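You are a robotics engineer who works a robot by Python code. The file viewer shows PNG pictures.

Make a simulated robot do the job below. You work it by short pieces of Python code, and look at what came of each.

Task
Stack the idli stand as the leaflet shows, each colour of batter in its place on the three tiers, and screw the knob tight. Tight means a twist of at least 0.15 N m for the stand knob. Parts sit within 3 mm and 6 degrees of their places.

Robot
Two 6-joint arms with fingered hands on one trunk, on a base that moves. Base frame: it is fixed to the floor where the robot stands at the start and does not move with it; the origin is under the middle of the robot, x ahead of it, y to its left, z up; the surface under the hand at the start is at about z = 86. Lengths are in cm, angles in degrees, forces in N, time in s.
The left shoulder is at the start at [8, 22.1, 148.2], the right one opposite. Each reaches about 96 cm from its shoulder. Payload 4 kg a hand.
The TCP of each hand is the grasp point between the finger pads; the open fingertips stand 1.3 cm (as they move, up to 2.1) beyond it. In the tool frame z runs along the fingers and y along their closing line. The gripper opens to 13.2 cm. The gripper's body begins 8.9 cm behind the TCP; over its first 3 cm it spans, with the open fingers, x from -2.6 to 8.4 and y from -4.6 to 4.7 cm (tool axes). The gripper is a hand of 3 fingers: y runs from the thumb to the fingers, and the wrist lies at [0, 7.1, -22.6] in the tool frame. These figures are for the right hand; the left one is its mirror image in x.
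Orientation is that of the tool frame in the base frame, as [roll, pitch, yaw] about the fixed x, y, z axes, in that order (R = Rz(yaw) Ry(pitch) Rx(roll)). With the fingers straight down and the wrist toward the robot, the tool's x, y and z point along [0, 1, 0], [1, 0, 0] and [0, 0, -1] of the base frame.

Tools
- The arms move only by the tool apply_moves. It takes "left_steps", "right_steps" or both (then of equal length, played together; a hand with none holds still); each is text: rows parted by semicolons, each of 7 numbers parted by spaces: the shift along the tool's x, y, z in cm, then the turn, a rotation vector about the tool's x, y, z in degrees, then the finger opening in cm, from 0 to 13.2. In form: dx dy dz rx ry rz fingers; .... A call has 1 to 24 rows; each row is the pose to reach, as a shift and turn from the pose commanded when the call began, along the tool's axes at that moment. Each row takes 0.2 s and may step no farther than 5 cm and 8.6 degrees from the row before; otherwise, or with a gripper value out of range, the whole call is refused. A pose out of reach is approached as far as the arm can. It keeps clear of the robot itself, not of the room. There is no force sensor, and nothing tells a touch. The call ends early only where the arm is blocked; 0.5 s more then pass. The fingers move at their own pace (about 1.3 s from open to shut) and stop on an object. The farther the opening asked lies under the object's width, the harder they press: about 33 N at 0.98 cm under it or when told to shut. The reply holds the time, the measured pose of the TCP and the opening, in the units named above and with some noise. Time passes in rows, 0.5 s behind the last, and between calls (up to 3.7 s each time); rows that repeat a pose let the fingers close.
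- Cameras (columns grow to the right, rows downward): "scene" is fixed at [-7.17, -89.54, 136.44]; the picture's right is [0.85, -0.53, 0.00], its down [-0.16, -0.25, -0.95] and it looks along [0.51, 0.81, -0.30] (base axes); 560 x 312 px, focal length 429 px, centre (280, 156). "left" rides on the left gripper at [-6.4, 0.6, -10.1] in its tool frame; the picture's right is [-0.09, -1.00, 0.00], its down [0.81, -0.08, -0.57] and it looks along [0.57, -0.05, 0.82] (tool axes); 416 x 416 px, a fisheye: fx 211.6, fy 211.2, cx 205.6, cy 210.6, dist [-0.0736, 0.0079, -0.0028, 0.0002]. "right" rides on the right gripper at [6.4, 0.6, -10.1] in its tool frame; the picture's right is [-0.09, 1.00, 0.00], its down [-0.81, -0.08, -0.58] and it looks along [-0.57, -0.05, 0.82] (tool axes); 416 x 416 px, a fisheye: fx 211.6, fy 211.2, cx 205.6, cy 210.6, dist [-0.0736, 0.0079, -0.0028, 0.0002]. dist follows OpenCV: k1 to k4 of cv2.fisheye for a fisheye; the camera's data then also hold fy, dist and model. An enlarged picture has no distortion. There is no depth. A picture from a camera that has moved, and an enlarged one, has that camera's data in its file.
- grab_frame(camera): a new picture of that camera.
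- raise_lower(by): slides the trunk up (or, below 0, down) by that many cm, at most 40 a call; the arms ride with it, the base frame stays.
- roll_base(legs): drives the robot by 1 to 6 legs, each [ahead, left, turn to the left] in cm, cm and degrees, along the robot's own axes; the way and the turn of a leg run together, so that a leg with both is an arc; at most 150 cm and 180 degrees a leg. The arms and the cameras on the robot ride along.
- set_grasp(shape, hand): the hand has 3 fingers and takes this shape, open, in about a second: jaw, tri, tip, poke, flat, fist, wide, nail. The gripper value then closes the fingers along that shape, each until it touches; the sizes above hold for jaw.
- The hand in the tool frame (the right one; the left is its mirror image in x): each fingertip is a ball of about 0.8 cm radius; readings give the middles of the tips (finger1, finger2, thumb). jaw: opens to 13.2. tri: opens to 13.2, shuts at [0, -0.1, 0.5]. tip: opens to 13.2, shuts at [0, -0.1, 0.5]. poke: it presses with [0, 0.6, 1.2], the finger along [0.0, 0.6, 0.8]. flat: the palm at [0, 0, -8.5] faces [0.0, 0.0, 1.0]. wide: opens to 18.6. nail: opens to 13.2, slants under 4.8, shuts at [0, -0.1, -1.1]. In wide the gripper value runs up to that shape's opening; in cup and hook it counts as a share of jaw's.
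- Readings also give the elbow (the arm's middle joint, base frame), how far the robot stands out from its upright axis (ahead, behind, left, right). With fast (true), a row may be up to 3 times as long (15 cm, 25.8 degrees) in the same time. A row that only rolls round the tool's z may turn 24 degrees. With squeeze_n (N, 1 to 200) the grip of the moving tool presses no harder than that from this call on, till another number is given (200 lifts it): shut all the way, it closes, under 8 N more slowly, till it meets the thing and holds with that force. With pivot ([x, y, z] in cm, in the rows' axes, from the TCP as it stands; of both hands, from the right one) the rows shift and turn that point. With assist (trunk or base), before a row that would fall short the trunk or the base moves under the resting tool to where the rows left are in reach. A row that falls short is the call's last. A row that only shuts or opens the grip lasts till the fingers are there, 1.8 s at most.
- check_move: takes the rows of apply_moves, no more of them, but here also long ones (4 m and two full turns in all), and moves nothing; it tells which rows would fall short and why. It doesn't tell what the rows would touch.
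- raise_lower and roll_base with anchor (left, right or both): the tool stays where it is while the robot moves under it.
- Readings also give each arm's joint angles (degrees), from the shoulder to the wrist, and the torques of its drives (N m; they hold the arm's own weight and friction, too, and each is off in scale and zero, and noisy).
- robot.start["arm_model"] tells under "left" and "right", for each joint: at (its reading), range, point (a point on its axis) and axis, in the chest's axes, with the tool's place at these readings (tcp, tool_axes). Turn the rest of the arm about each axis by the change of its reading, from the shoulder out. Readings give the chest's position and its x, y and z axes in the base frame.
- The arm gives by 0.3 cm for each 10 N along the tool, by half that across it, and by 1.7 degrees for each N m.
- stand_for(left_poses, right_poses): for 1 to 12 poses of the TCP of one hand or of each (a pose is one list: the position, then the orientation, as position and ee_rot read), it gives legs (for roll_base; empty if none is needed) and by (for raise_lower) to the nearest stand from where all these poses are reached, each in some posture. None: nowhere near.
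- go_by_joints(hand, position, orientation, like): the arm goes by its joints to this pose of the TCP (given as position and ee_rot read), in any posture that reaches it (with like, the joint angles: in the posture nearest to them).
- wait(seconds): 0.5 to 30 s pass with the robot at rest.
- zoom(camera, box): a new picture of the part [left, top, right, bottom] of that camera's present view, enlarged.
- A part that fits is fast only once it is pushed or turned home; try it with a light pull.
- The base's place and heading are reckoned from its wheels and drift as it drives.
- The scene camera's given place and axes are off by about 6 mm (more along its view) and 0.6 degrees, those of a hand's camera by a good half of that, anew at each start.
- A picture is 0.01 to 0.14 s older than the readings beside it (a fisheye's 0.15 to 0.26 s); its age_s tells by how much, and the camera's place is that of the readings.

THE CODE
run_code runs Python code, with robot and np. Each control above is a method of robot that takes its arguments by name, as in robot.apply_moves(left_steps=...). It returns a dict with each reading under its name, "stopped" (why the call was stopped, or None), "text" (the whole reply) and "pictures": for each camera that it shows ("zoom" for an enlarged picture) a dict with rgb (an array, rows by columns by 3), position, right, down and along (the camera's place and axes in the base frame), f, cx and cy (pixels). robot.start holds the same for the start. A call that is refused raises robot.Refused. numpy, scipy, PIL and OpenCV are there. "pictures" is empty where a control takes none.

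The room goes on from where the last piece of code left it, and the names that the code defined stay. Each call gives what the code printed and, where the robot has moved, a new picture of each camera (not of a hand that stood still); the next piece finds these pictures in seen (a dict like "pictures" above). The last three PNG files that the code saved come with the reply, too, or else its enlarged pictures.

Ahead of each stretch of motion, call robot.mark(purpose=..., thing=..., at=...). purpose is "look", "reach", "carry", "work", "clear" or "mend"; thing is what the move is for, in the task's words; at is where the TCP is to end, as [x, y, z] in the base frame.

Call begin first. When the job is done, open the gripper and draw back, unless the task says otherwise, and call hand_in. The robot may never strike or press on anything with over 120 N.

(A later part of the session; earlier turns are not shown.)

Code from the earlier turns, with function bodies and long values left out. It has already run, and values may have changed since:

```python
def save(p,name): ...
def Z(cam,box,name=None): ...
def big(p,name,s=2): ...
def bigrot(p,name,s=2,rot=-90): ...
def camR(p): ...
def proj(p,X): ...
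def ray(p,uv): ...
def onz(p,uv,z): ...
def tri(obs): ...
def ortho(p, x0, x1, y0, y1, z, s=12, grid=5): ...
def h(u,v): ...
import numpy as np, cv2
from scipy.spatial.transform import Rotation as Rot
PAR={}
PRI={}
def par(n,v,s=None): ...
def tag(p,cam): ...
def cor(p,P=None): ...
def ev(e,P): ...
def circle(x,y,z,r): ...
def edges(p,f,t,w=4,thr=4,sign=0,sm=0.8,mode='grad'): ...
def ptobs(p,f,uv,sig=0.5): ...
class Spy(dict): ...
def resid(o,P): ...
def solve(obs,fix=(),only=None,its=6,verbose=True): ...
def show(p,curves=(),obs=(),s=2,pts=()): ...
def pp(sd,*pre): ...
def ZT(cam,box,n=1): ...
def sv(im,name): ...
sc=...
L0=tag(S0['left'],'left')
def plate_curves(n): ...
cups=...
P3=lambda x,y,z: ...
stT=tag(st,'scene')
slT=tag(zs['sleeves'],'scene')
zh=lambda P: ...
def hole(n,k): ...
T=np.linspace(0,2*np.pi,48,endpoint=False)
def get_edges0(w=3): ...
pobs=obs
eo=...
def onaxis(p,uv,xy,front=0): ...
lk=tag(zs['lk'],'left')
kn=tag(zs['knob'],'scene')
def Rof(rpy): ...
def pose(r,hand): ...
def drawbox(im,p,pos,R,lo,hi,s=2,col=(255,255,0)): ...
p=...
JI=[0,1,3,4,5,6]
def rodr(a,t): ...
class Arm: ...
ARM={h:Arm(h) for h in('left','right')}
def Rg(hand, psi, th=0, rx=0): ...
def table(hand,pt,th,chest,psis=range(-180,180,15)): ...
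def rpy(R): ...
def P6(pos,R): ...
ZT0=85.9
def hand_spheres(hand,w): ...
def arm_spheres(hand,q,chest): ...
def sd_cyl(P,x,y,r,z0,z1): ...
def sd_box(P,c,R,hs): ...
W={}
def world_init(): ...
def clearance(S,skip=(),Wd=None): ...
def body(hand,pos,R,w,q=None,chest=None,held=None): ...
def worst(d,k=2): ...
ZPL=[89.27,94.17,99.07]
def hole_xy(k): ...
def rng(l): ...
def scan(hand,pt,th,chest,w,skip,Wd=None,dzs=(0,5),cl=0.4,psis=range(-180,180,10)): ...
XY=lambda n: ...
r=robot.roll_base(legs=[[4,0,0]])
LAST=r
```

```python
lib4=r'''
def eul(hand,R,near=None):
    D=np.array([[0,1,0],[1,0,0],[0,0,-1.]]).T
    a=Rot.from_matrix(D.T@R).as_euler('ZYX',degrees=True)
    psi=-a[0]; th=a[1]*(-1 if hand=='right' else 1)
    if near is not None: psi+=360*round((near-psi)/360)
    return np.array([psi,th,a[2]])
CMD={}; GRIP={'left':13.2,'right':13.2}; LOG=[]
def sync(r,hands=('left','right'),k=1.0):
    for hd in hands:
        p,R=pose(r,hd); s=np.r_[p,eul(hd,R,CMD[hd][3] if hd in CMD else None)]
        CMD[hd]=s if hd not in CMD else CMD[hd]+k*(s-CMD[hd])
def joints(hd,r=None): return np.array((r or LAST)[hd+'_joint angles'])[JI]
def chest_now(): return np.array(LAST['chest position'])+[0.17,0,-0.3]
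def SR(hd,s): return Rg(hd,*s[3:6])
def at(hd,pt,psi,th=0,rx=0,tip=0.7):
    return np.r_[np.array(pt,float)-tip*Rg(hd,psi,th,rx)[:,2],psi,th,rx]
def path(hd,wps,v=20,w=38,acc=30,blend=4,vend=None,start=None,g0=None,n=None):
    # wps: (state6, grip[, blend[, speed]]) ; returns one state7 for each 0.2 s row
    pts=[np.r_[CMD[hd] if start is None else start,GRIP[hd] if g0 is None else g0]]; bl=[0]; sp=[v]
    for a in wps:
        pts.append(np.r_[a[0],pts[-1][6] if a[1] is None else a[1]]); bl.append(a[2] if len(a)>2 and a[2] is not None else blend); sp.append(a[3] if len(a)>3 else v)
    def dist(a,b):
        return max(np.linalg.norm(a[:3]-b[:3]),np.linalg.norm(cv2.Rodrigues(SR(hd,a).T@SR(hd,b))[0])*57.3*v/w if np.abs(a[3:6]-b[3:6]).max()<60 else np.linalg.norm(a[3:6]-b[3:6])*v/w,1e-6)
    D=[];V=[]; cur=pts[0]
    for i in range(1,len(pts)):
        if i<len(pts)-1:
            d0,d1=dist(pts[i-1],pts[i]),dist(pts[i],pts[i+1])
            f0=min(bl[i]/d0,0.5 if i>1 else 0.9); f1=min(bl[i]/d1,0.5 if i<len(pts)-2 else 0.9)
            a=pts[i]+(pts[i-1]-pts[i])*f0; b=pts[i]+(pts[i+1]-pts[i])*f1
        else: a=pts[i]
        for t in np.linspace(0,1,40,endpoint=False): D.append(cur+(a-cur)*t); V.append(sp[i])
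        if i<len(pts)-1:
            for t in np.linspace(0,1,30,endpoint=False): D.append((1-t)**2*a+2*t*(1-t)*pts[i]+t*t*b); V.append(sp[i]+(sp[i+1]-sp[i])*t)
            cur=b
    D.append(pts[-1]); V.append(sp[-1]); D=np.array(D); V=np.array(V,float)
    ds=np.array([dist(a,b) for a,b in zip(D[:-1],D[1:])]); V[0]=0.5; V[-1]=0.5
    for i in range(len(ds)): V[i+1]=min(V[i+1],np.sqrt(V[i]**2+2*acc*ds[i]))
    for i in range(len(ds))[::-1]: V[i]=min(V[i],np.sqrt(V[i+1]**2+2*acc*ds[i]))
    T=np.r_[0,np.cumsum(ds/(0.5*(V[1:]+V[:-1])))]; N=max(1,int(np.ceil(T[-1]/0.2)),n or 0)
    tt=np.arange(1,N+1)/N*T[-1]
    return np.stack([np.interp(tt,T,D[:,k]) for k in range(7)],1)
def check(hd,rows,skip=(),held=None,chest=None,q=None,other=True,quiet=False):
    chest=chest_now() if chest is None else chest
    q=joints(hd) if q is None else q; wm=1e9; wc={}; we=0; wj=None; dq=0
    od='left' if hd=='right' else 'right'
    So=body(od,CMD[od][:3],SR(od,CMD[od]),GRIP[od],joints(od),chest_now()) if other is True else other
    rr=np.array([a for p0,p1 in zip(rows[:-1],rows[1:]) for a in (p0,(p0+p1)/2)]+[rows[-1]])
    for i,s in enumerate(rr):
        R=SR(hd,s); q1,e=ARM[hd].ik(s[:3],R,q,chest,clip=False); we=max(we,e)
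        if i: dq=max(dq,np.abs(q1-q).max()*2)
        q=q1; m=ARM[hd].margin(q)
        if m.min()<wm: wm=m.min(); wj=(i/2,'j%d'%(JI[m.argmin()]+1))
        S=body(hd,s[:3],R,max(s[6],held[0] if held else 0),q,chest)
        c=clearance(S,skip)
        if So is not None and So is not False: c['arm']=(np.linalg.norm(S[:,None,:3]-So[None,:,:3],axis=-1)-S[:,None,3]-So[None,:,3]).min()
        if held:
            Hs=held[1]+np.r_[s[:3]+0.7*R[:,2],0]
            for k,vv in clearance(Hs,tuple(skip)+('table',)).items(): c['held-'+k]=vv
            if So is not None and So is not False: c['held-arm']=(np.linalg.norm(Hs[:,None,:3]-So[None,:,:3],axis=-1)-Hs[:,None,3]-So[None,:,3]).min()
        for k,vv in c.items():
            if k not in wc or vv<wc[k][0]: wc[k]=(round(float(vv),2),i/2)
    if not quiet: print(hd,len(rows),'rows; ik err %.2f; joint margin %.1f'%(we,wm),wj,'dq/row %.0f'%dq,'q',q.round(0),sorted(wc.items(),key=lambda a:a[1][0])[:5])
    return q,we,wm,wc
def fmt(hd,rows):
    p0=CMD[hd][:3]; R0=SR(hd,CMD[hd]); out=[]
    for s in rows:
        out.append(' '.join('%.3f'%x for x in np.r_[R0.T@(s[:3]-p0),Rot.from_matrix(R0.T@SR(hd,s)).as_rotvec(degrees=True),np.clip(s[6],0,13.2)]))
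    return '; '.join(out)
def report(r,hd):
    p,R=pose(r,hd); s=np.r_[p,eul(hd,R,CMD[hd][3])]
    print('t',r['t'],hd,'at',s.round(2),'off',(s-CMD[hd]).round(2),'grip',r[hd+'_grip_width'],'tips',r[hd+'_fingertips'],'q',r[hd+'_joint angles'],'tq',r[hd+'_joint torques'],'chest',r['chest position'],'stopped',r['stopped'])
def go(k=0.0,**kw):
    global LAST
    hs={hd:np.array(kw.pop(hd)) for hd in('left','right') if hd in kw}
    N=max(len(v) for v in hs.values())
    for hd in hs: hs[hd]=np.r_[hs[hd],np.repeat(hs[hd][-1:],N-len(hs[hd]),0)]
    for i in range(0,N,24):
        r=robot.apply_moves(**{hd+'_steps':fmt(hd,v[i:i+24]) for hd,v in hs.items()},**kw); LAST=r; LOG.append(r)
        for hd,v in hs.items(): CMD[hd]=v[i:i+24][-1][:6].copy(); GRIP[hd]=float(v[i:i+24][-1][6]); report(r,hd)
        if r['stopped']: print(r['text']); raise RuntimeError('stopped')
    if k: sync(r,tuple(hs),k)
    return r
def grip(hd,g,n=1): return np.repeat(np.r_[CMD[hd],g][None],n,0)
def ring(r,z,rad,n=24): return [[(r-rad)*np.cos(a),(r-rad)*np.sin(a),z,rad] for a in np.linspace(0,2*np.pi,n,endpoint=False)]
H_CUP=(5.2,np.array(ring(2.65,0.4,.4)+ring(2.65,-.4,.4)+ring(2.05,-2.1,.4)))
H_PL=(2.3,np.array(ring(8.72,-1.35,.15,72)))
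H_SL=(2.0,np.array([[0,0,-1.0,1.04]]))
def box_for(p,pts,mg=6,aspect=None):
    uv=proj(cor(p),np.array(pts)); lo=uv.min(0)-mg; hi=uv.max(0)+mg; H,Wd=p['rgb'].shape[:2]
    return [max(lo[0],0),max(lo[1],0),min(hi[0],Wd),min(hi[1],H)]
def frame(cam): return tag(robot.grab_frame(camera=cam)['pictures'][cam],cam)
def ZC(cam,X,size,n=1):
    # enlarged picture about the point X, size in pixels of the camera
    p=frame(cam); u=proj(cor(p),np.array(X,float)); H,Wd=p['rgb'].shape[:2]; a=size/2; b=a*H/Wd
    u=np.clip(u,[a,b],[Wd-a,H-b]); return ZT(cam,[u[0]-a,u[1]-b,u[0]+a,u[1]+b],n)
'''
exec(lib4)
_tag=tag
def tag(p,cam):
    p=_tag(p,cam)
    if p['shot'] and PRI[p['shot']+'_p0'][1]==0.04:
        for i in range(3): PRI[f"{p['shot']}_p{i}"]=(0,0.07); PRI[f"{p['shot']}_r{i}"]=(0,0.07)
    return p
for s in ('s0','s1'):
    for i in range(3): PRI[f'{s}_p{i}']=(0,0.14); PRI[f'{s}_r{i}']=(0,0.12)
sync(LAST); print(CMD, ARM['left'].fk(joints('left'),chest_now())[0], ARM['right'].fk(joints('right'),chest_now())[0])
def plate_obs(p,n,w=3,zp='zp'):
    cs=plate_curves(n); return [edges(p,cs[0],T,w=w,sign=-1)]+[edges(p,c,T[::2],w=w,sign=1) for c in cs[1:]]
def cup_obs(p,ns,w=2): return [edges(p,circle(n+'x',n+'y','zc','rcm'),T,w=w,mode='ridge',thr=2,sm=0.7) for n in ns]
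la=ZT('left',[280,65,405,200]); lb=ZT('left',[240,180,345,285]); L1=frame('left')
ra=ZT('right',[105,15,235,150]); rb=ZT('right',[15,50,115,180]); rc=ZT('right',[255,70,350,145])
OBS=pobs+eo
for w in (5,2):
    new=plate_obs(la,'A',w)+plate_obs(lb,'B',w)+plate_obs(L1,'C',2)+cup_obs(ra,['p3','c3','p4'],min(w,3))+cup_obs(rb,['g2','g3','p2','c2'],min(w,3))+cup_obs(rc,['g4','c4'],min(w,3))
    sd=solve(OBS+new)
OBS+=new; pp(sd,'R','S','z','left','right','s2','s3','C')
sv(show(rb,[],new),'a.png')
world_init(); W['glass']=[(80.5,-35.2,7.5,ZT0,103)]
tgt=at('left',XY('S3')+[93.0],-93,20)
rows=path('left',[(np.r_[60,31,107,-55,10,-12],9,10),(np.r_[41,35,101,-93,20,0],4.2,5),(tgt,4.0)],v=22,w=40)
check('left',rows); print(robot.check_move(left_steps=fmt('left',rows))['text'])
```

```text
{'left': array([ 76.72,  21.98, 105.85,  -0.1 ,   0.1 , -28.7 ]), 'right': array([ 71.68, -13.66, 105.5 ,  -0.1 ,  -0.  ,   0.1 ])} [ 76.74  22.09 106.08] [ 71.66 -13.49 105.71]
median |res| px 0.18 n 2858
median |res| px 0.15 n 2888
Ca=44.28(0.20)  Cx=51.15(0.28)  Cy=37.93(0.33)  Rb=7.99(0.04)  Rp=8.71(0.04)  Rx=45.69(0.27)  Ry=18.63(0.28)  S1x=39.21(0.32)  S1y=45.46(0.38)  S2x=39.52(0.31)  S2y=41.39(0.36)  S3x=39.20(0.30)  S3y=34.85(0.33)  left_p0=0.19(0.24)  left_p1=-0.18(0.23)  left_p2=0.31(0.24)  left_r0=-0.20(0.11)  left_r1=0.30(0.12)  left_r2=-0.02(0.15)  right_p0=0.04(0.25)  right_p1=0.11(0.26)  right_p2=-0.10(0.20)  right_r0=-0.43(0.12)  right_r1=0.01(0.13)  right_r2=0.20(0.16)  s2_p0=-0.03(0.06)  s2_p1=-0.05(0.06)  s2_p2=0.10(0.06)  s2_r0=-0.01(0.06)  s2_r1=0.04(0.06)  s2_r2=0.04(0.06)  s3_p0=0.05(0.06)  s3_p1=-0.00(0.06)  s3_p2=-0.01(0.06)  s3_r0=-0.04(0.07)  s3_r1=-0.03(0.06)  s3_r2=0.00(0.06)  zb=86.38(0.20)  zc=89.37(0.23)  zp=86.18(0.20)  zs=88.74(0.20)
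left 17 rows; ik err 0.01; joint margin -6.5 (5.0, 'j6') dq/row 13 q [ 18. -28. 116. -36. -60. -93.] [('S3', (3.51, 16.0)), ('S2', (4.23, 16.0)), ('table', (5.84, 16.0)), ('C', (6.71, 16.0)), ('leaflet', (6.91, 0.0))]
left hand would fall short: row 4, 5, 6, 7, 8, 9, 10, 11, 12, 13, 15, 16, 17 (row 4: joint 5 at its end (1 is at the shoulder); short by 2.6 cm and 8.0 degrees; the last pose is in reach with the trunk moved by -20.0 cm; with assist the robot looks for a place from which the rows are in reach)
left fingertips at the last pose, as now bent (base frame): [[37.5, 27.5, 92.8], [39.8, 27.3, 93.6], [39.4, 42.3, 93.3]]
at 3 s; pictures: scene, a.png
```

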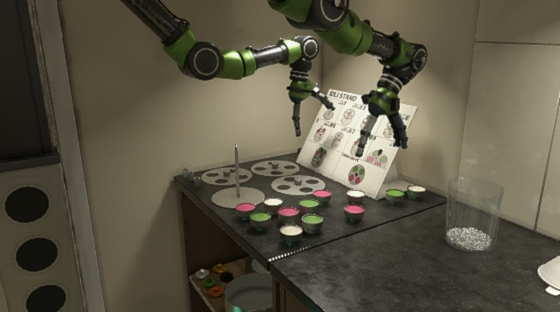

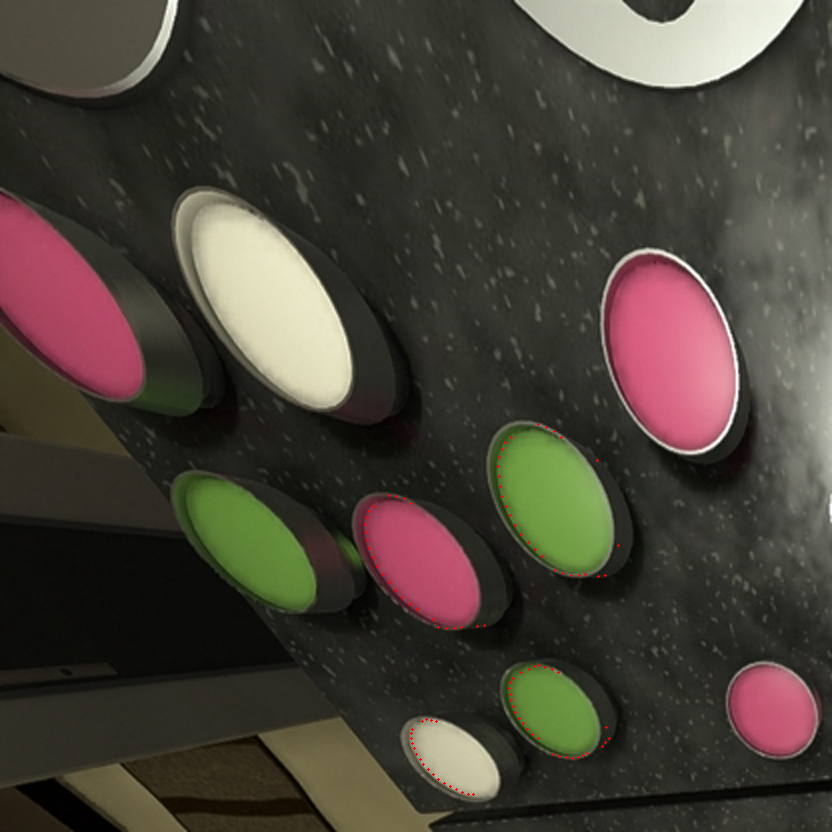

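```python
lib5=r'''
FR={'s0':'od0','s1':'od0'}
for k,s in (('x',0.6),('y',0.4),('a',0.4)): par('od0'+k,0,s)
def cor(p,P=None):
    P=PAR if P is None else P
    c=p['cam']; R=p['R0']; pos=np.array(p['position'],float)
    dp=np.array([P[f'{c}_p{i}'] for i in range(3)]); dr=np.array([P[f'{c}_r{i}'] for i in range(3)])
    if p['shot']:
        s=p['shot']; dp=dp+np.array([P[f'{s}_p{i}'] for i in range(3)]); dr=dr+np.array([P[f'{s}_r{i}'] for i in range(3)])
        if s in FR:
            f=FR[s]; Q=rodr(np.array([0,0,1.]),np.radians(P[f+'a'])); R=Q@R; pos=Q@pos+[P[f+'x'],P[f+'y'],0]
    R2=R@cv2.Rodrigues(np.radians(dr))[0]
    q=dict(p); q['position']=pos+R@dp; q['right'],q['down'],q['along']=R2.T
    return q
def best_shift(p,fs,rad=10,mode='grad',t=None):
    from scipy.ndimage import gaussian_filter
    q=cor(p); g=p['rgb'].astype(float); H,Wd=g.shape[:2]
    if mode=='ridge':
        g=g.min(-1); a=gaussian_filter(g,1.1,order=(0,2)); b=gaussian_filter(g,1.1,order=(1,1)); c=gaussian_filter(g,1.1,order=(2,0))
    else:
        gx=gaussian_filter(g,(1.2,1.2,0),order=(0,1,0)); gy=gaussian_filter(g,(1.2,1.2,0),order=(1,0,0))
    U=[];N=[]
    for f in fs:
        tt=(np.linspace(0,2*np.pi,60,endpoint=False) if f.__dict__.get('closed',True) else np.linspace(0,1,20)) if t is None else t
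        X=f(PAR,tt); uv=proj(q,X); d=proj(q,f(PAR,tt+1e-3))-uv; d/=np.linalg.norm(d,axis=1,keepdims=True)
        ok=(uv[:,0]>rad+1)&(uv[:,0]<Wd-rad-2)&(uv[:,1]>rad+1)&(uv[:,1]<H-rad-2)&((X-q['position'])@q['along']>0.5)
        U.append(uv[ok]); N.append(np.c_[d[:,1],-d[:,0]][ok])
    U=np.concatenate(U); N=np.concatenate(N)
    if len(U)<5: return np.zeros(2)
    best=(-1e9,None)
    for du in range(-rad,rad+1):
        for dv in range(-rad,rad+1):
            i=np.round(U[:,1]+dv).astype(int); j=np.round(U[:,0]+du).astype(int)
            if mode=='ridge': m=np.maximum(-(a[i,j]*N[:,0]**2+2*b[i,j]*N[:,0]*N[:,1]+c[i,j]*N[:,1]**2),0)
            else: m=np.linalg.norm(gx[i,j]*N[:,:1]+gy[i,j]*N[:,1:],axis=1)
            s=np.sqrt(m).mean()
            if s>best[0]: best=(s,(du,dv))
    return np.array(best[1],float)
def edges_s(p,f,t,shift,**kw):
    p2=dict(p); p2['cx']=p['cx']+shift[0]; p2['cy']=p['cy']+shift[1]
    o=edges(p2,f,t,**kw)
    if o: o['p']=p
    return o
def cup_obs(p,ns,rad=0,z='zc'):
    out=[]
    for n in ns:
        f=circle(n+'x',n+'y',z,'rcm'); sh=best_shift(p,[f],rad,'ridge') if rad else (0,0)
        out.append(edges_s(p,f,T,sh,w=2,mode='ridge',thr=1.5,sm=0.7))
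    return out
def plate_obs(p,n,rad=0,w=2):
    cs=plate_curves(n); sh=best_shift(p,cs,rad) if rad else (0,0)
    return [edges_s(p,cs[0],T,sh,w=w,sign=-1)]+[edges_s(p,c,T[::2],sh,w=w,sign=1) for c in cs[1:]]
def jway(hd,s1,fr,q0=None,chest=None,q1=None):
    chest=chest_now() if chest is None else chest; q0=joints(hd) if q0 is None else q0
    q1=ARM[hd].any(s1[:3],SR(hd,s1),chest) if q1 is None else q1
    out=[]
    for f in fr:
        p,R,_,_=ARM[hd].fk(q0+(q1-q0)*f,chest); out.append(np.r_[p,eul(hd,R,CMD[hd][3]+(s1[3]-CMD[hd][3])*f)])
    return out
'''
exec(lib5)
for s in ('s0','s1'):
    for i in range(3): PRI[f'{s}_p{i}']=(0,0.07); PRI[f'{s}_r{i}']=(0,0.07)
OBS=pobs+eo
for rad in (8,0):
    new=plate_obs(la,'A',rad,3 if rad else 2)+plate_obs(lb,'B',rad,3 if rad else 2)+plate_obs(L1,'C',0)+cup_obs(ra,['p3','c3','p4'],rad)+cup_obs(rb,['g2','g3','p2','c2','g1'],rad)+cup_obs(rc,['g4','c4'],rad)
    sd=solve(OBS+new)
OBS+=new; pp(sd,'R','S','z','left','right','s2','s3','C','od')
sv(show(rb,[],new),'a.png')
world_init(); W['glass']=[(80.5,-35.2,7.5,ZT0,103)]
tgt=at('left',XY('S3')+[93.0],-93,20); pre=tgt+[1.5,0,7,0,0,0]
ws=jway('left',pre,(.25,.5,.75)); print(np.array(ws))
rows=path('left',[(ws[0],11,20),(ws[1],8,20),(ws[2],6,20),(pre,4.2,5),(tgt,4.0)],v=22,w=40)
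check('left',rows); print(robot.check_move(left_steps=fmt('left',rows))['text'])
```

```text
median |res| px 0.14 n 3112
median |res| px 0.14 n 3109
Ca=44.30(0.20)  Cx=50.82(0.28)  Cy=38.29(0.32)  Rb=8.06(0.04)  Rp=8.78(0.04)  Rx=45.32(0.26)  Ry=18.82(0.28)  S1x=38.77(0.32)  S1y=45.87(0.38)  S2x=39.09(0.31)  S2y=41.76(0.36)  S3x=38.77(0.30)  S3y=35.17(0.33)  left_p0=0.14(0.23)  left_p1=0.02(0.22)  left_p2=0.26(0.24)  left_r0=-0.21(0.11)  left_r1=0.30(0.11)  left_r2=-0.05(0.15)  od0a=0.03(0.07)  od0x=-0.45(0.08)  od0y=-0.06(0.11)  right_p0=0.23(0.24)  right_p1=0.05(0.26)  right_p2=-0.03(0.19)  right_r0=-0.27(0.10)  right_r1=0.07(0.12)  right_r2=0.21(0.16)  s2_p0=0.06(0.06)  s2_p1=-0.01(0.06)  s2_p2=0.13(0.06)  s2_r0=-0.01(0.06)  s2_r1=0.08(0.06)  s2_r2=0.06(0.06)  s3_p0=0.03(0.06)  s3_p1=-0.02(0.06)  s3_p2=0.11(0.06)  s3_r0=-0.02(0.06)  s3_r1=-0.00(0.06)  s3_r2=-0.01(0.06)  zb=86.25(0.19)  zc=89.21(0.23)  zp=86.05(0.19)  zs=88.63(0.19)
[[ 71.26  26.18 101.11 -19.44   7.03 -36.1 ]
 [ 62.52  29.5   98.39 -40.82  17.76 -33.63]
 [ 51.67  32.34  98.02 -66.36  24.59 -19.87]]
left 17 rows; ik err 0.01; joint margin 4.4 (0.0, 'j6') dq/row 9 q [ 20. -29. 116. -35. -59. -94.] [('S3', (3.51, 16.0)), ('S2', (4.26, 16.0)), ('table', (5.84, 16.0)), ('C', (6.75, 16.0)), ('leaflet', (6.8, 0.0))]
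left hand would fall short: row 14, 15, 16, 17 (row 14: the arm would meet the robot's body; short by 1.5 cm and 3.0 degrees; no clear posture reaches the last pose from here; it does with the base 7.1 cm ahead and 7.1 to the left; it does with the tool turned by [14.0, -1.0, 5.0] degrees about the base axes; with assist the robot looks for a place from which the rows are in reach)
left fingertips at the last pose, as now bent (base frame): [[37.1, 27.8, 92.8], [39.4, 27.7, 93.6], [39.0, 42.6, 93.3]]
at 3 s; pictures: scene, a.png
```

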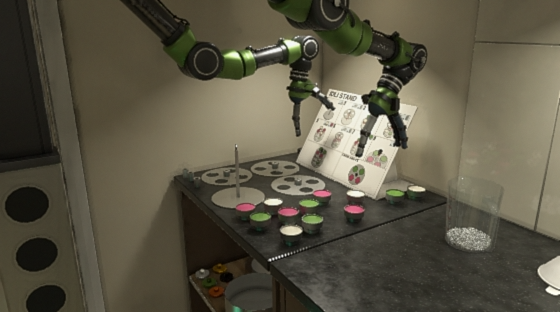

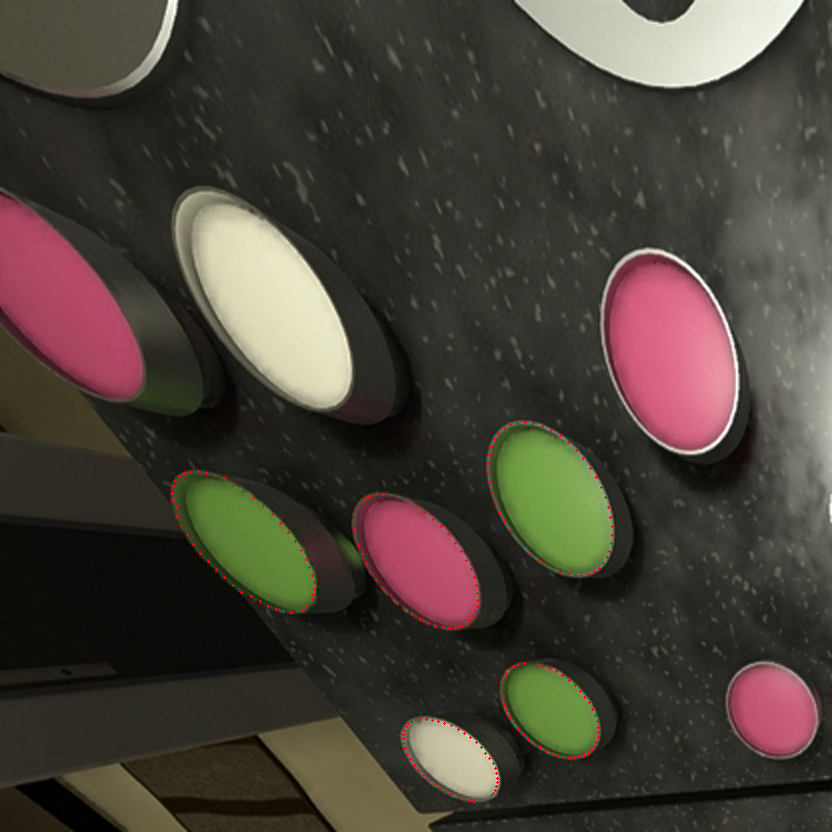

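```python
def cm(hd,states):
    t=robot.check_move(**{hd+'_steps':fmt(hd,[np.r_[s[:6],4] for s in states])})['text']
    return t.split('\n')[0][:230]
mid=np.r_[62.5,29.5,98.4,-41,18,-33.6]
for n,psis in (('S3',(-40,-55,-70,-80)),('S2',(-30,-40,-50)),('S1',(-20,-30,-40))):
    for psi in psis:
        for th in (20,12):
            print(n,psi,th,cm('left',[mid,at('left',XY(n)+[92],psi,th),at('left',XY(n)+[87.9],psi,th)]))
for psi in (-93,-110,-130):
    print('rod',psi,cm('left',[mid,at('left',XY('R')+[107],psi,20),at('left',XY('R')+[98],psi,20),at('left',XY('R')+[88.3],psi,20)]))
print('C',cm('left',[mid,at('left',XY('C')+[87.4],-93,20),at('left',XY('C')+[107],-93,20)]))
```

```text
S3 -40 20 every row is in reach
S3 -40 12 every row is in reach
S3 -55 20 every row is in reach
S3 -55 12 every row is in reach
S3 -70 20 every row is in reach
S3 -70 12 every row is in reach
S3 -80 20 every row is in reach
S3 -80 12 every row is in reach
S2 -30 20 every row is in reach
S2 -30 12 every row is in reach
S2 -40 20 every row is in reach
S2 -40 12 every row is in reach
S2 -50 20 every row is in reach
S2 -50 12 every row is in reach
S1 -20 20 every row is in reach
S1 -20 12 every row is in reach
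S1 -30 20 every row is in reach
S1 -30 12 every row is in reach
S1 -40 20 every row is in reach
S1 -40 12 every row is in reach
rod -93 every row is in reach
rod -110 every row is in reach
rod -130 every row is in reach
C every row is in reach
at 3 s; pictures: scene
```

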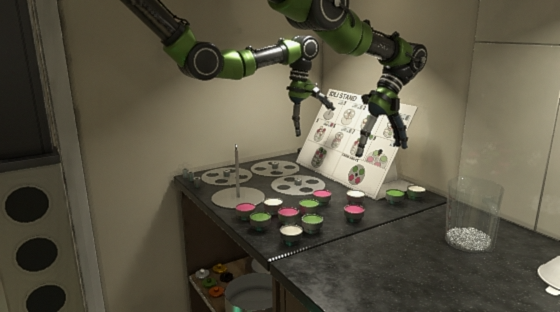

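```python
def statics():
    global WALL
    a=onz(cor(slT),np.array([h(0,327),h(1120,115)]),PAR['zp']-0.2); k=tri([(cor(kn),h(590,232)),(cor(lk),h(395,335))])[0]
    print('wall',a,onz(cor(stT),h(980,109),PAR['zp']-.2),'knob',k,'leaf',onz(cor(kn),h(455,593),PAR['zp']+0.1),onz(cor(sc['f']),h(365,350),PAR['zp']+0.1))
statics()
W['knob']=[(84.9,42.1,1.7,ZT0,89.4)]
tgt=at('left',XY('S3')+[92.3],-65,20); pre=tgt+[1.0,0,5,0,0,0]
ws=jway('left',pre,(.25,.5,.75))
rows=path('left',[(ws[0],10,20),(ws[1],7,20),(ws[2],5,20),(pre,3.8,4),(tgt,3.8)],v=22,w=40)
check('left',rows); t=robot.check_move(left_steps=fmt('left',rows))['text']; print(t)
if t.startswith('every'):
    robot.mark(purpose='reach',thing='first spacer sleeve',at=[float(v) for v in tgt[:3]])
    r=go(left=rows)
```

```text
wall [[35.74 48.98 85.85]
 [59.25 48.41 85.85]] [87.27 48.23 85.85] knob [84.95 42.1  89.3 ] leaf [79.3  37.29 86.15] [78.83 -5.19 86.15]
left 14 rows; ik err 0.01; joint margin 4.2 (0.0, 'j6') dq/row 8 q [  8. -24. 112. -44. -85. -63.] [('S3', (2.86, 13.0)), ('S2', (4.07, 13.0)), ('rod', (4.31, 6.5)), ('table', (5.14, 13.0)), ('C', (6.18, 13.0))]
every row is in reach
left fingertips at the last pose, as now bent (base frame): [[40.7, 27.9, 92.1], [42.8, 28.8, 92.9], [35.4, 41.9, 92.6]]
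t 6.4 left at [ 38.51  35.01  92.73 -64.7   19.9    0.  ] off [-0.04 -0.06 -0.23  0.3  -0.1   0.  ] grip 3.72 tips [[-1.22, 2.74, 0.49], [1.24, 2.7, 0.52], [0.04, -2.86, 0.47]] q [8.4, -23.4, 0.0, 111.3, -43.9, -84.8, -62.7] tq [-0.49, 2.04, 0.53, 7.88, -0.5, 0.12, 0.11] chest [4.3, -0.0, 155.09] stopped None
at 6 s; pictures: scene, left
```

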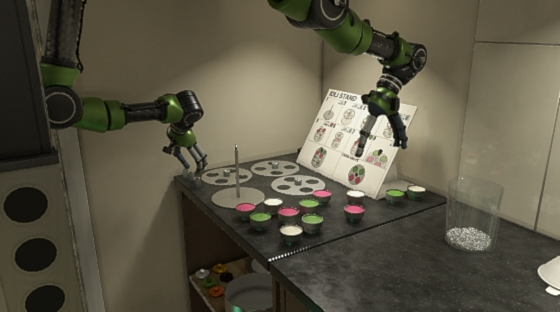

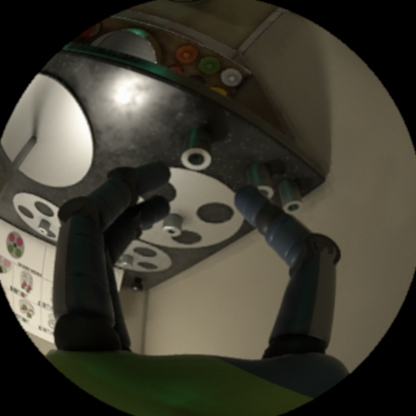

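```python
def toolpose(p,hd=None):
    # TCP pose that goes with a hand picture (as read, without the camera's own offset)
    hd=hd or p['cam']; Rt=p['R0']@CAMT[hd][1].T; return np.array(p['position'])-Rt@CAMT[hd][0],Rt
CAMT={}
for hd in('left','right'):
    pos,R=pose(robot.start,hd); pc=robot.start['pictures'][hd]; CAMT[hd]=(R.T@(pc['position']-pos),R.T@camR(pc)); print(hd,CAMT[hd][0].round(3).tolist(),CAMT[hd][1].round(4).tolist())
L2=frame('left'); tp=toolpose(L2); print(tp[0],eul('left',tp[1]),seen['left']['position'],LAST['pictures']['left']['position'],L2['position'])
ls3=ZC('left',XY('S3')+[88],70,2); lbase=ZT('left',[0,65,110,200],2); lC=ZT('left',[135,160,265,260],2)
cs3=[circle('S3x','S3y','zs',1.04),circle('S3x','S3y','zs',.61)]
sv(show(ls3,cs3),'a.png'); sv(show(lbase,[circle('Rx','Ry','zb','Rb')]),'b.png')
p=ZC('scene',[38,33,97],110); p['rgb']=np.clip(255*(p['rgb']/255.)**0.6,0,255).astype(np.uint8)
pos,R=toolpose(L2); sv(show(p,pts=[pos+R@np.array(t) for t in LAST['left_fingertips']]),'c.png')
```

```text
left [-6.364, 0.496, -10.173] [[-0.0922, 0.8162, 0.5704], [-0.9957, -0.0739, -0.0552], [-0.0029, -0.5731, 0.8195]]
right [6.44, 0.682, -10.221] [[-0.0922, -0.8134, -0.5743], [0.9957, -0.0766, -0.0513], [-0.0023, -0.5766, 0.817]]
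Traceback (most recent call last):
  File "code24", line 8, in <module>
    L2=frame('left'); tp=toolpose(L2); print(tp[0],eul('left',tp[1]),seen['left']['position'],LAST['pictures']['left']['position'],L2['position'])
                                                                                              ~~~~~~~~~~~~~~~~^^^^^^^^
KeyError: 'left'
at 6 s; pictures: none, as the robot has not moved
```

```python
Cm=np.array([[-0.0922,-0.8148,-0.5724],[0.9957,-0.0753,-0.0533],[-0.0026,-0.5749,0.8183]]); u,_,vt=np.linalg.svd(Cm); Cm=u@vt
CAMT['right']=(np.array([6.40,0.59,-10.15]),Cm)
Cl=np.array([[-0.0922,0.8148,0.5724],[-0.9957,-0.0753,-0.0533],[-0.0026,-0.5749,0.8183]]); u,_,vt=np.linalg.svd(Cl); CAMT['left']=(np.array([-6.40,0.59,-10.15]),u@vt)
L2=frame('left'); tp=toolpose(L2); print(tp[0],eul('left',tp[1]),seen['left']['position'],L2['position'],CMD['left'])
tp=toolpose(frame('right')); print(tp[0],eul('right',tp[1]),LAST['right_position'],LAST['right_ee_rot'])
ls3=ZC('left',XY('S3')+[88],70,2); lbase=ZT('left',[0,65,110,200],2); lC=ZT('left',[135,160,265,260],2)
cs3=[circle('S3x','S3y','zs',1.04),circle('S3x','S3y','zs',.61)]
sv(show(ls3,cs3),'a.png'); sv(show(lbase,[circle('Rx','Ry','zb','Rb')]),'b.png')
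p=ZC('scene',[38,33,97],110); p['rgb']=np.clip(255*(p['rgb']/255.)**0.6,0,255).astype(np.uint8)
pos,R=toolpose(L2); sv(show(p,pts=[pos+R@np.array(t) for t in LAST['left_fingertips']]),'c.png')
```

```text
[38.45 35.   92.85] [-64.72  19.94  -0.05] [ 30.13  30.43 100.21] [ 30.13  30.43 100.21] [ 38.55  35.07  92.96 -65.    20.     0.  ]
[ 71.42 -13.57 105.58] [-0.14  0.09  0.17] [71.42, -13.62, 105.63] [-179.9, 0.0, 89.9]
at 6 s; pictures: a.png, b.png, c.png
```

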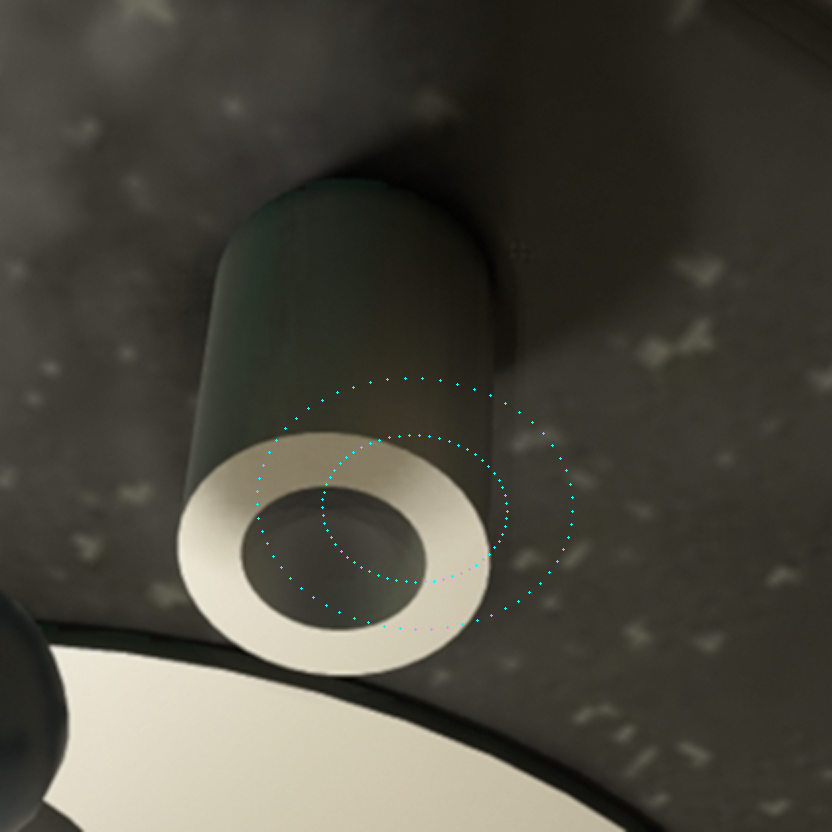

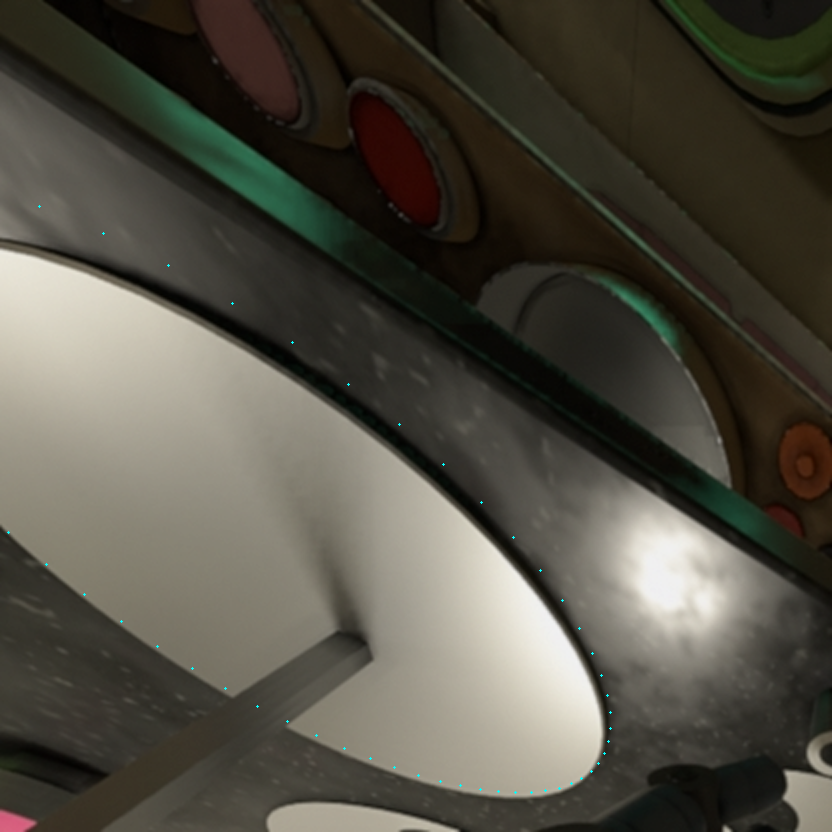

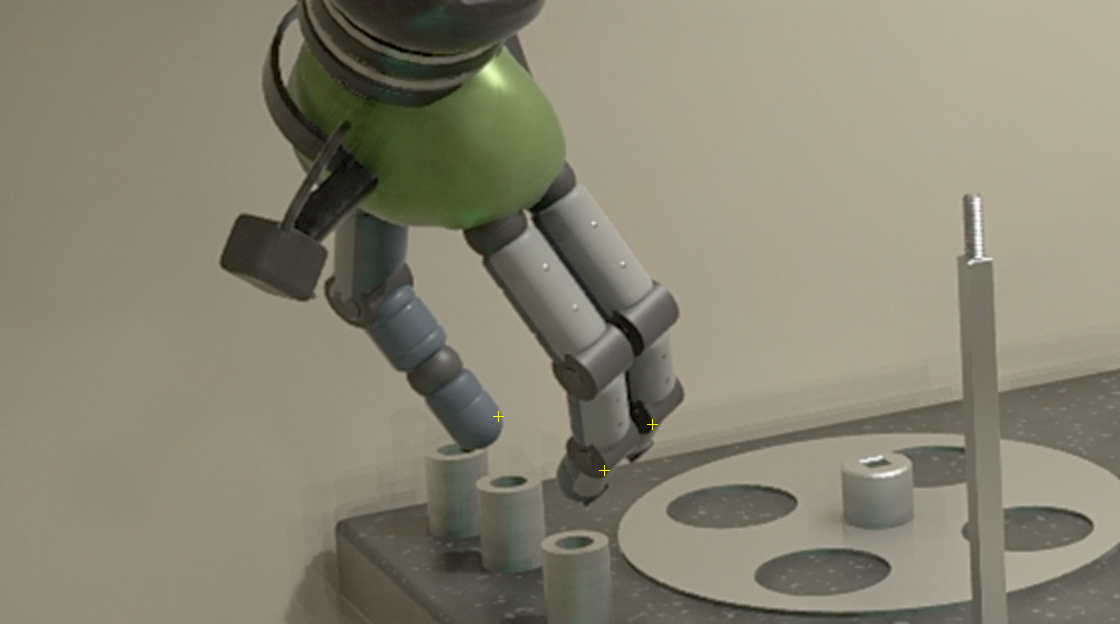

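```python
lib6=r'''
def tool_of(p,P):
    # true tool pose of a hand picture: reading plus that shot's correction
    c=p['cam']; Z0={k:0.0 for k in [f'{c}_p{i}' for i in range(3)]+[f'{c}_r{i}' for i in range(3)]}
    class V:
        def __getitem__(s,k): return 0.0 if k in Z0 else P[k]
    q=cor(p,V()); Rt=np.array([q['right'],q['down'],q['along']]).T@CAMT[c][1].T
    return q['position']-Rt@CAMT[c][0],Rt
par('rtip',0.8,0.05)
def tip_curve(view,hp,tip,back):
    # outline of a fingertip ball (tool point tip) in picture view; t=0 is the far end of the finger
    tip=np.array(tip,float); back=np.array(back,float)
    def f(P,t):
        pos,R=tool_of(hp,P); C=pos+R@tip; o=cor(view,P)['position']; d=C-o; L=np.linalg.norm(d); d=d/L
        a=-R@back; a=a-d*(a@d); a/=np.linalg.norm(a); b=np.cross(d,a); r=P['rtip']
        return C-d*r*r/L+r*np.sqrt(1-r*r/L/L)*(np.cos(t)[:,None]*a+np.sin(t)[:,None]*b)
    return f
def tip_back(tip):
    return [0,np.sign(tip[1])*np.interp(abs(tip[1]),[1,2.8,7.4],[1.6,1.1,0.0]),-1]
'''
exec(lib6)
tipsL2=LAST['left_fingertips']
sh=ZC('scene',[39,35,91],93,2)
lt1=ZT('left',[130,150,190,230],2); lt2=ZT('left',[220,150,320,240],2)
new=[ptobs(ls3,P3('S3x','S3y','zs'),h(333,555),1),ptobs(lbase,P3('Rx','Ry','zb'),h(352,650),3)]
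def tippt(hp,tip): 
    def f(P):
        pos,R=tool_of(hp,P); return pos+R@np.array(tip)
    return f
pz=ZC('scene',[38,33,97],110)
new+=[ptobs(pz,tippt(L2,tipsL2[2]),h(478,424),2),ptobs(pz,tippt(L2,tipsL2[0]),h(584,478),2)]
sd=solve(OBS+new); pp(sd,'R','S','z','left','right','s2','s3','s4','C','od','scene')
print([resid(o,PAR)*o['sig'] for o in new],L2['shot'])
br=lambda p,g=0.5:dict(p,rgb=np.clip(255*(p['rgb']/255.)**g,0,255).astype(np.uint8))
sv(show(br(lt1),[tip_curve(lt1,L2,t,tip_back(t)) for t in tipsL2[:2]]+plate_curves('C')),'a.png')
sv(show(br(lt2),[tip_curve(lt2,L2,tipsL2[2],tip_back(tipsL2[2]))]+[circle(n+'x',n+'y','zs',1.04) for n in('S1','S2')]+plate_curves('C')),'b.png')
sv(show(br(sh),[tip_curve(sh,L2,t,tip_back(t)) for t in tipsL2]),'c.png')
```

```text
median |res| px 0.14 n 3117
Ca=44.36(0.16)  Cx=51.08(0.10)  Cy=37.94(0.11)  Rb=7.98(0.03)  Rp=8.70(0.02)  Rx=45.65(0.11)  Ry=18.65(0.14)  S1x=39.13(0.13)  S1y=45.45(0.18)  S2x=39.45(0.12)  S2y=41.38(0.17)  S3x=39.11(0.12)  S3y=34.74(0.13)  left_p0=0.08(0.11)  left_p1=-0.05(0.09)  left_p2=0.19(0.15)  left_r0=-0.24(0.09)  left_r1=0.32(0.09)  left_r2=-0.10(0.12)  od0a=0.03(0.07)  od0x=-0.39(0.07)  od0y=-0.09(0.11)  right_p0=0.26(0.22)  right_p1=0.06(0.25)  right_p2=-0.08(0.13)  right_r0=-0.27(0.10)  right_r1=0.11(0.10)  right_r2=0.17(0.13)  s2_p0=0.06(0.06)  s2_p1=-0.07(0.06)  s2_p2=0.15(0.05)  s2_r0=-0.00(0.06)  s2_r1=0.08(0.06)  s2_r2=0.05(0.06)  s3_p0=0.04(0.06)  s3_p1=-0.03(0.06)  s3_p2=0.14(0.05)  s3_r0=-0.03(0.06)  s3_r1=-0.00(0.06)  s3_r2=-0.01(0.06)  s4_p0=0.05(0.07)  s4_p1=-0.01(0.07)  s4_p2=-0.02(0.07)  s4_r0=0.00(0.07)  s4_r1=0.00(0.07)  s4_r2=0.01(0.07)  scene_p0=-0.15(0.38)  scene_p1=-0.61(0.11)  scene_p2=-0.09(0.42)  scene_r0=0.01(0.02)  scene_r1=-0.16(0.14)  scene_r2=0.50(0.05)  zb=86.50(0.12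)  zc=89.48(0.17)  zp=86.31(0.12)  zs=88.85(0.12)
[array([0.07, 0.19]), array([-1.54, -3.43]), array([ 1.5 , -1.47]), array([ 1.93, -1.34])] s4
at 6 s; pictures: a.png, b.png, c.png
```

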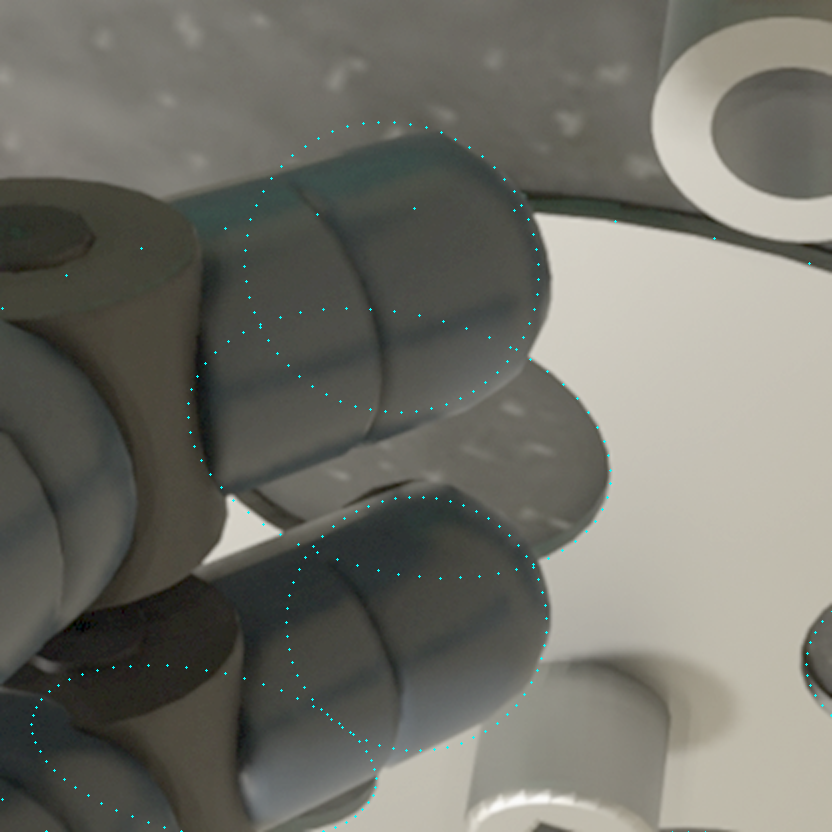

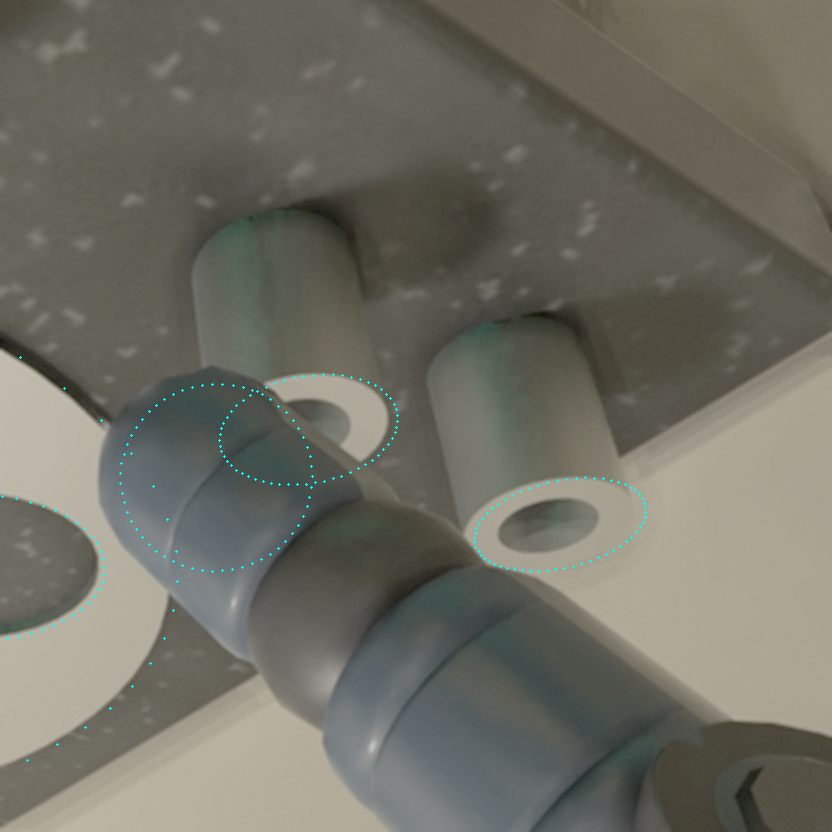

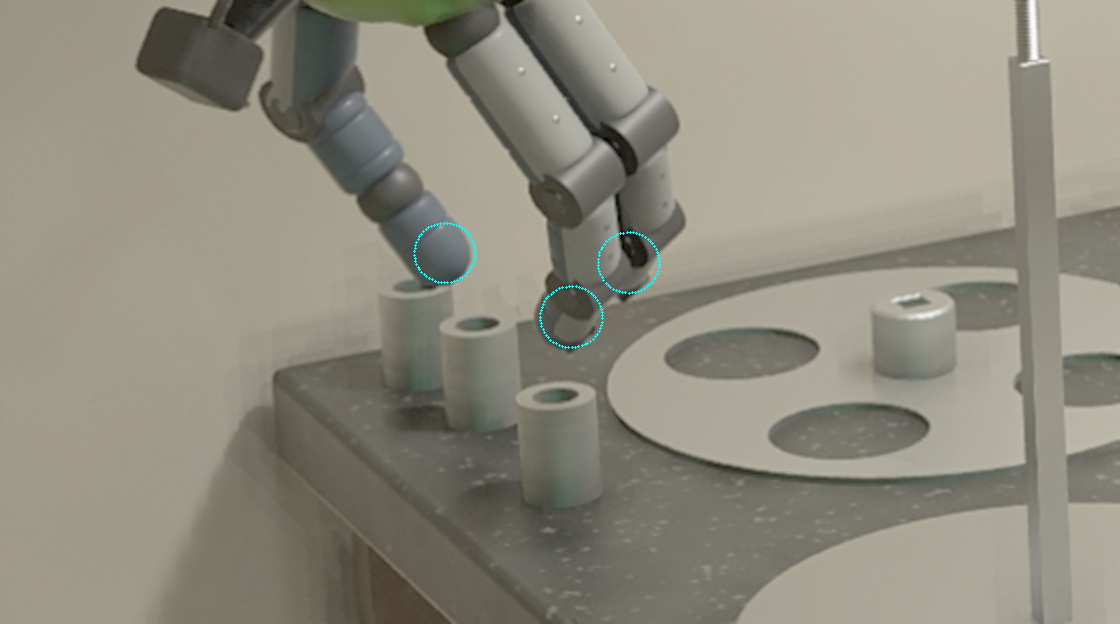

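```python
par('rs',1.035); par('ri',0.61)
def sleeve_obs(p,n,rad=0,z='zs',w=3):
    cs=[circle(n+'x',n+'y',z,'rs'),circle(n+'x',n+'y',z,'ri')]; sh=best_shift(p,cs,rad) if rad else (0,0)
    return [edges_s(p,cs[0],T,sh,w=w,sign=-1,thr=2),edges_s(p,cs[1],T,sh,w=w,sign=-1*-1,thr=2)]
def base_obs(p,rad=0,w=3):
    f=circle('Rx','Ry','zb','Rb'); sh=best_shift(p,[f],rad) if rad else (0,0)
    return [edges_s(p,f,np.linspace(0,2*np.pi,96,endpoint=False),sh,w=w,sign=-1)]
def vline(x,y,z0,z1):
    def f(P,t): return np.stack([ev(x,P)+0*t,ev(y,P)+0*t,z0+(z1-z0)*t],-1)
    f.closed=False; return f
par('Ra',-3); par('rd',0.55)
def rod_edge(k,z0,z1,n='R'): return vline(lambda P:P[n+'x']+P['rd']*np.cos(np.radians(P[n+'a']+45+90*k)),lambda P:P[n+'y']+P['rd']*np.sin(np.radians(P[n+'a']+45+90*k)),z0,z1)
tipo=new[2:]
for rad in (8,0,0):
    new=sleeve_obs(ls3,'S3',rad)+sleeve_obs(lt2,'S1',rad)+base_obs(lbase,rad)+plate_obs(lC,'C',rad)+plate_obs(lt2,'C',rad)[:3]
    for n in('S1','S2','S3'): new+=sleeve_obs(slT,n,min(rad,4),w=2)
    sd=solve(OBS+tipo+new)
OBS+=tipo+new
pp(sd,'R','S','z','left','s2','s3','s4','C','od','scene','r')
def onplane_tool(p,uv,x):
    pos,R=tool_of(p,PAR); q=cor(p); o=R.T@(q['position']-pos); d=R.T@ray(q,np.array(uv,float)); return o+d*(x-o[0])/d[0]
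for nm,uv,x in (('distal',(120,174),-2.0),('mid',(72,209),-2.1),('base',(88,345),-1.2),('t distal',(268,226),0),('t mid',(323,247),-1.0),('t base',(303,340),0)): print(nm,onplane_tool(L2,uv,x))
for nm,uv,x in (('distal',(72,172),-2.0),('mid',(50,213),-2.1),('base',(90,342),-1.2),('t distal',(320,228),0),('t mid',(338,256),-1.0),('t base',(303,342),0)): print('open',nm,onplane_tool(L0,uv,x))
lrod=ZC('left',XY('R')+[88],50,2)
sv(show(lC,plate_curves('C'),new),'a.png'); sv(show(lbase,[rod_edge(k,86.5,95) for k in range(4)],new),'b.png'); sv(show(br(lrod,.7),[rod_edge(k,86.5,95) for k in range(4)]),'c.png')
```

```text
median |res| px 0.14 n 3699
median |res| px 0.14 n 3705
median |res| px 0.14 n 3709
Ca=44.23(0.11)  Cx=51.06(0.09)  Cy=37.91(0.09)  Rb=7.92(0.02)  Rp=8.68(0.02)  Rx=45.65(0.10)  Ry=18.67(0.12)  S1x=39.17(0.10)  S1y=45.52(0.10)  S2x=39.49(0.10)  S2y=41.42(0.10)  S3x=39.12(0.10)  S3y=34.82(0.10)  left_p0=0.20(0.08)  left_p1=0.03(0.08)  left_p2=0.04(0.13)  left_r0=-0.16(0.06)  left_r1=0.21(0.08)  left_r2=-0.08(0.08)  od0a=0.01(0.07)  od0x=-0.34(0.07)  od0y=-0.04(0.10)  rcm=2.57(0.01)  rh=2.21(0.01)  ri=0.62(0.00)  right_p0=0.16(0.21)  right_p1=-0.01(0.24)  right_p2=-0.11(0.13)  right_r0=-0.27(0.10)  right_r1=0.06(0.08)  right_r2=0.23(0.10)  rs=1.05(0.00)  s2_p0=0.05(0.06)  s2_p1=-0.09(0.06)  s2_p2=0.22(0.05)  s2_r0=-0.00(0.05)  s2_r1=0.08(0.06)  s2_r2=0.07(0.05)  s3_p0=0.05(0.06)  s3_p1=-0.04(0.06)  s3_p2=0.14(0.05)  s3_r0=-0.03(0.06)  s3_r1=-0.01(0.06)  s3_r2=0.00(0.06)  s4_p0=0.04(0.07)  s4_p1=0.04(0.06)  s4_p2=-0.13(0.05)  s4_r0=0.01(0.05)  s4_r1=-0.04(0.06)  s4_r2=-0.04(0.05)  scene_p0=-0.39(0.27)  scene_p1=-0.61(0.10)  scene_p2=0.18(0.41)  scene_r0=0.02(0.02)  scene_r1=-0.08(0.10)  scene_r2=0.53(0.03)  zb=86.58(0.11)  zc=89.50(0.16)  zp=86.38(0.11)  zs=88.91(0.11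)
distal [-2.    4.11 -1.38]
mid [-2.1   5.07 -4.62]
base [-1.2   2.9  -9.11]
t distal [ 0.   -3.48 -2.03]
t mid [-1.   -5.31 -4.58]
t base [ 0.   -3.58 -8.32]
open distal [-2.    7.26 -1.22]
open mid [-2.1   6.06 -5.02]
open base [-1.2   2.86 -9.  ]
open t distal [ 0.   -6.94 -1.95]
open t mid [-1.   -5.95 -5.17]
open t base [ 0.   -3.56 -8.4 ]
at 6 s; pictures: a.png, b.png, c.png
```

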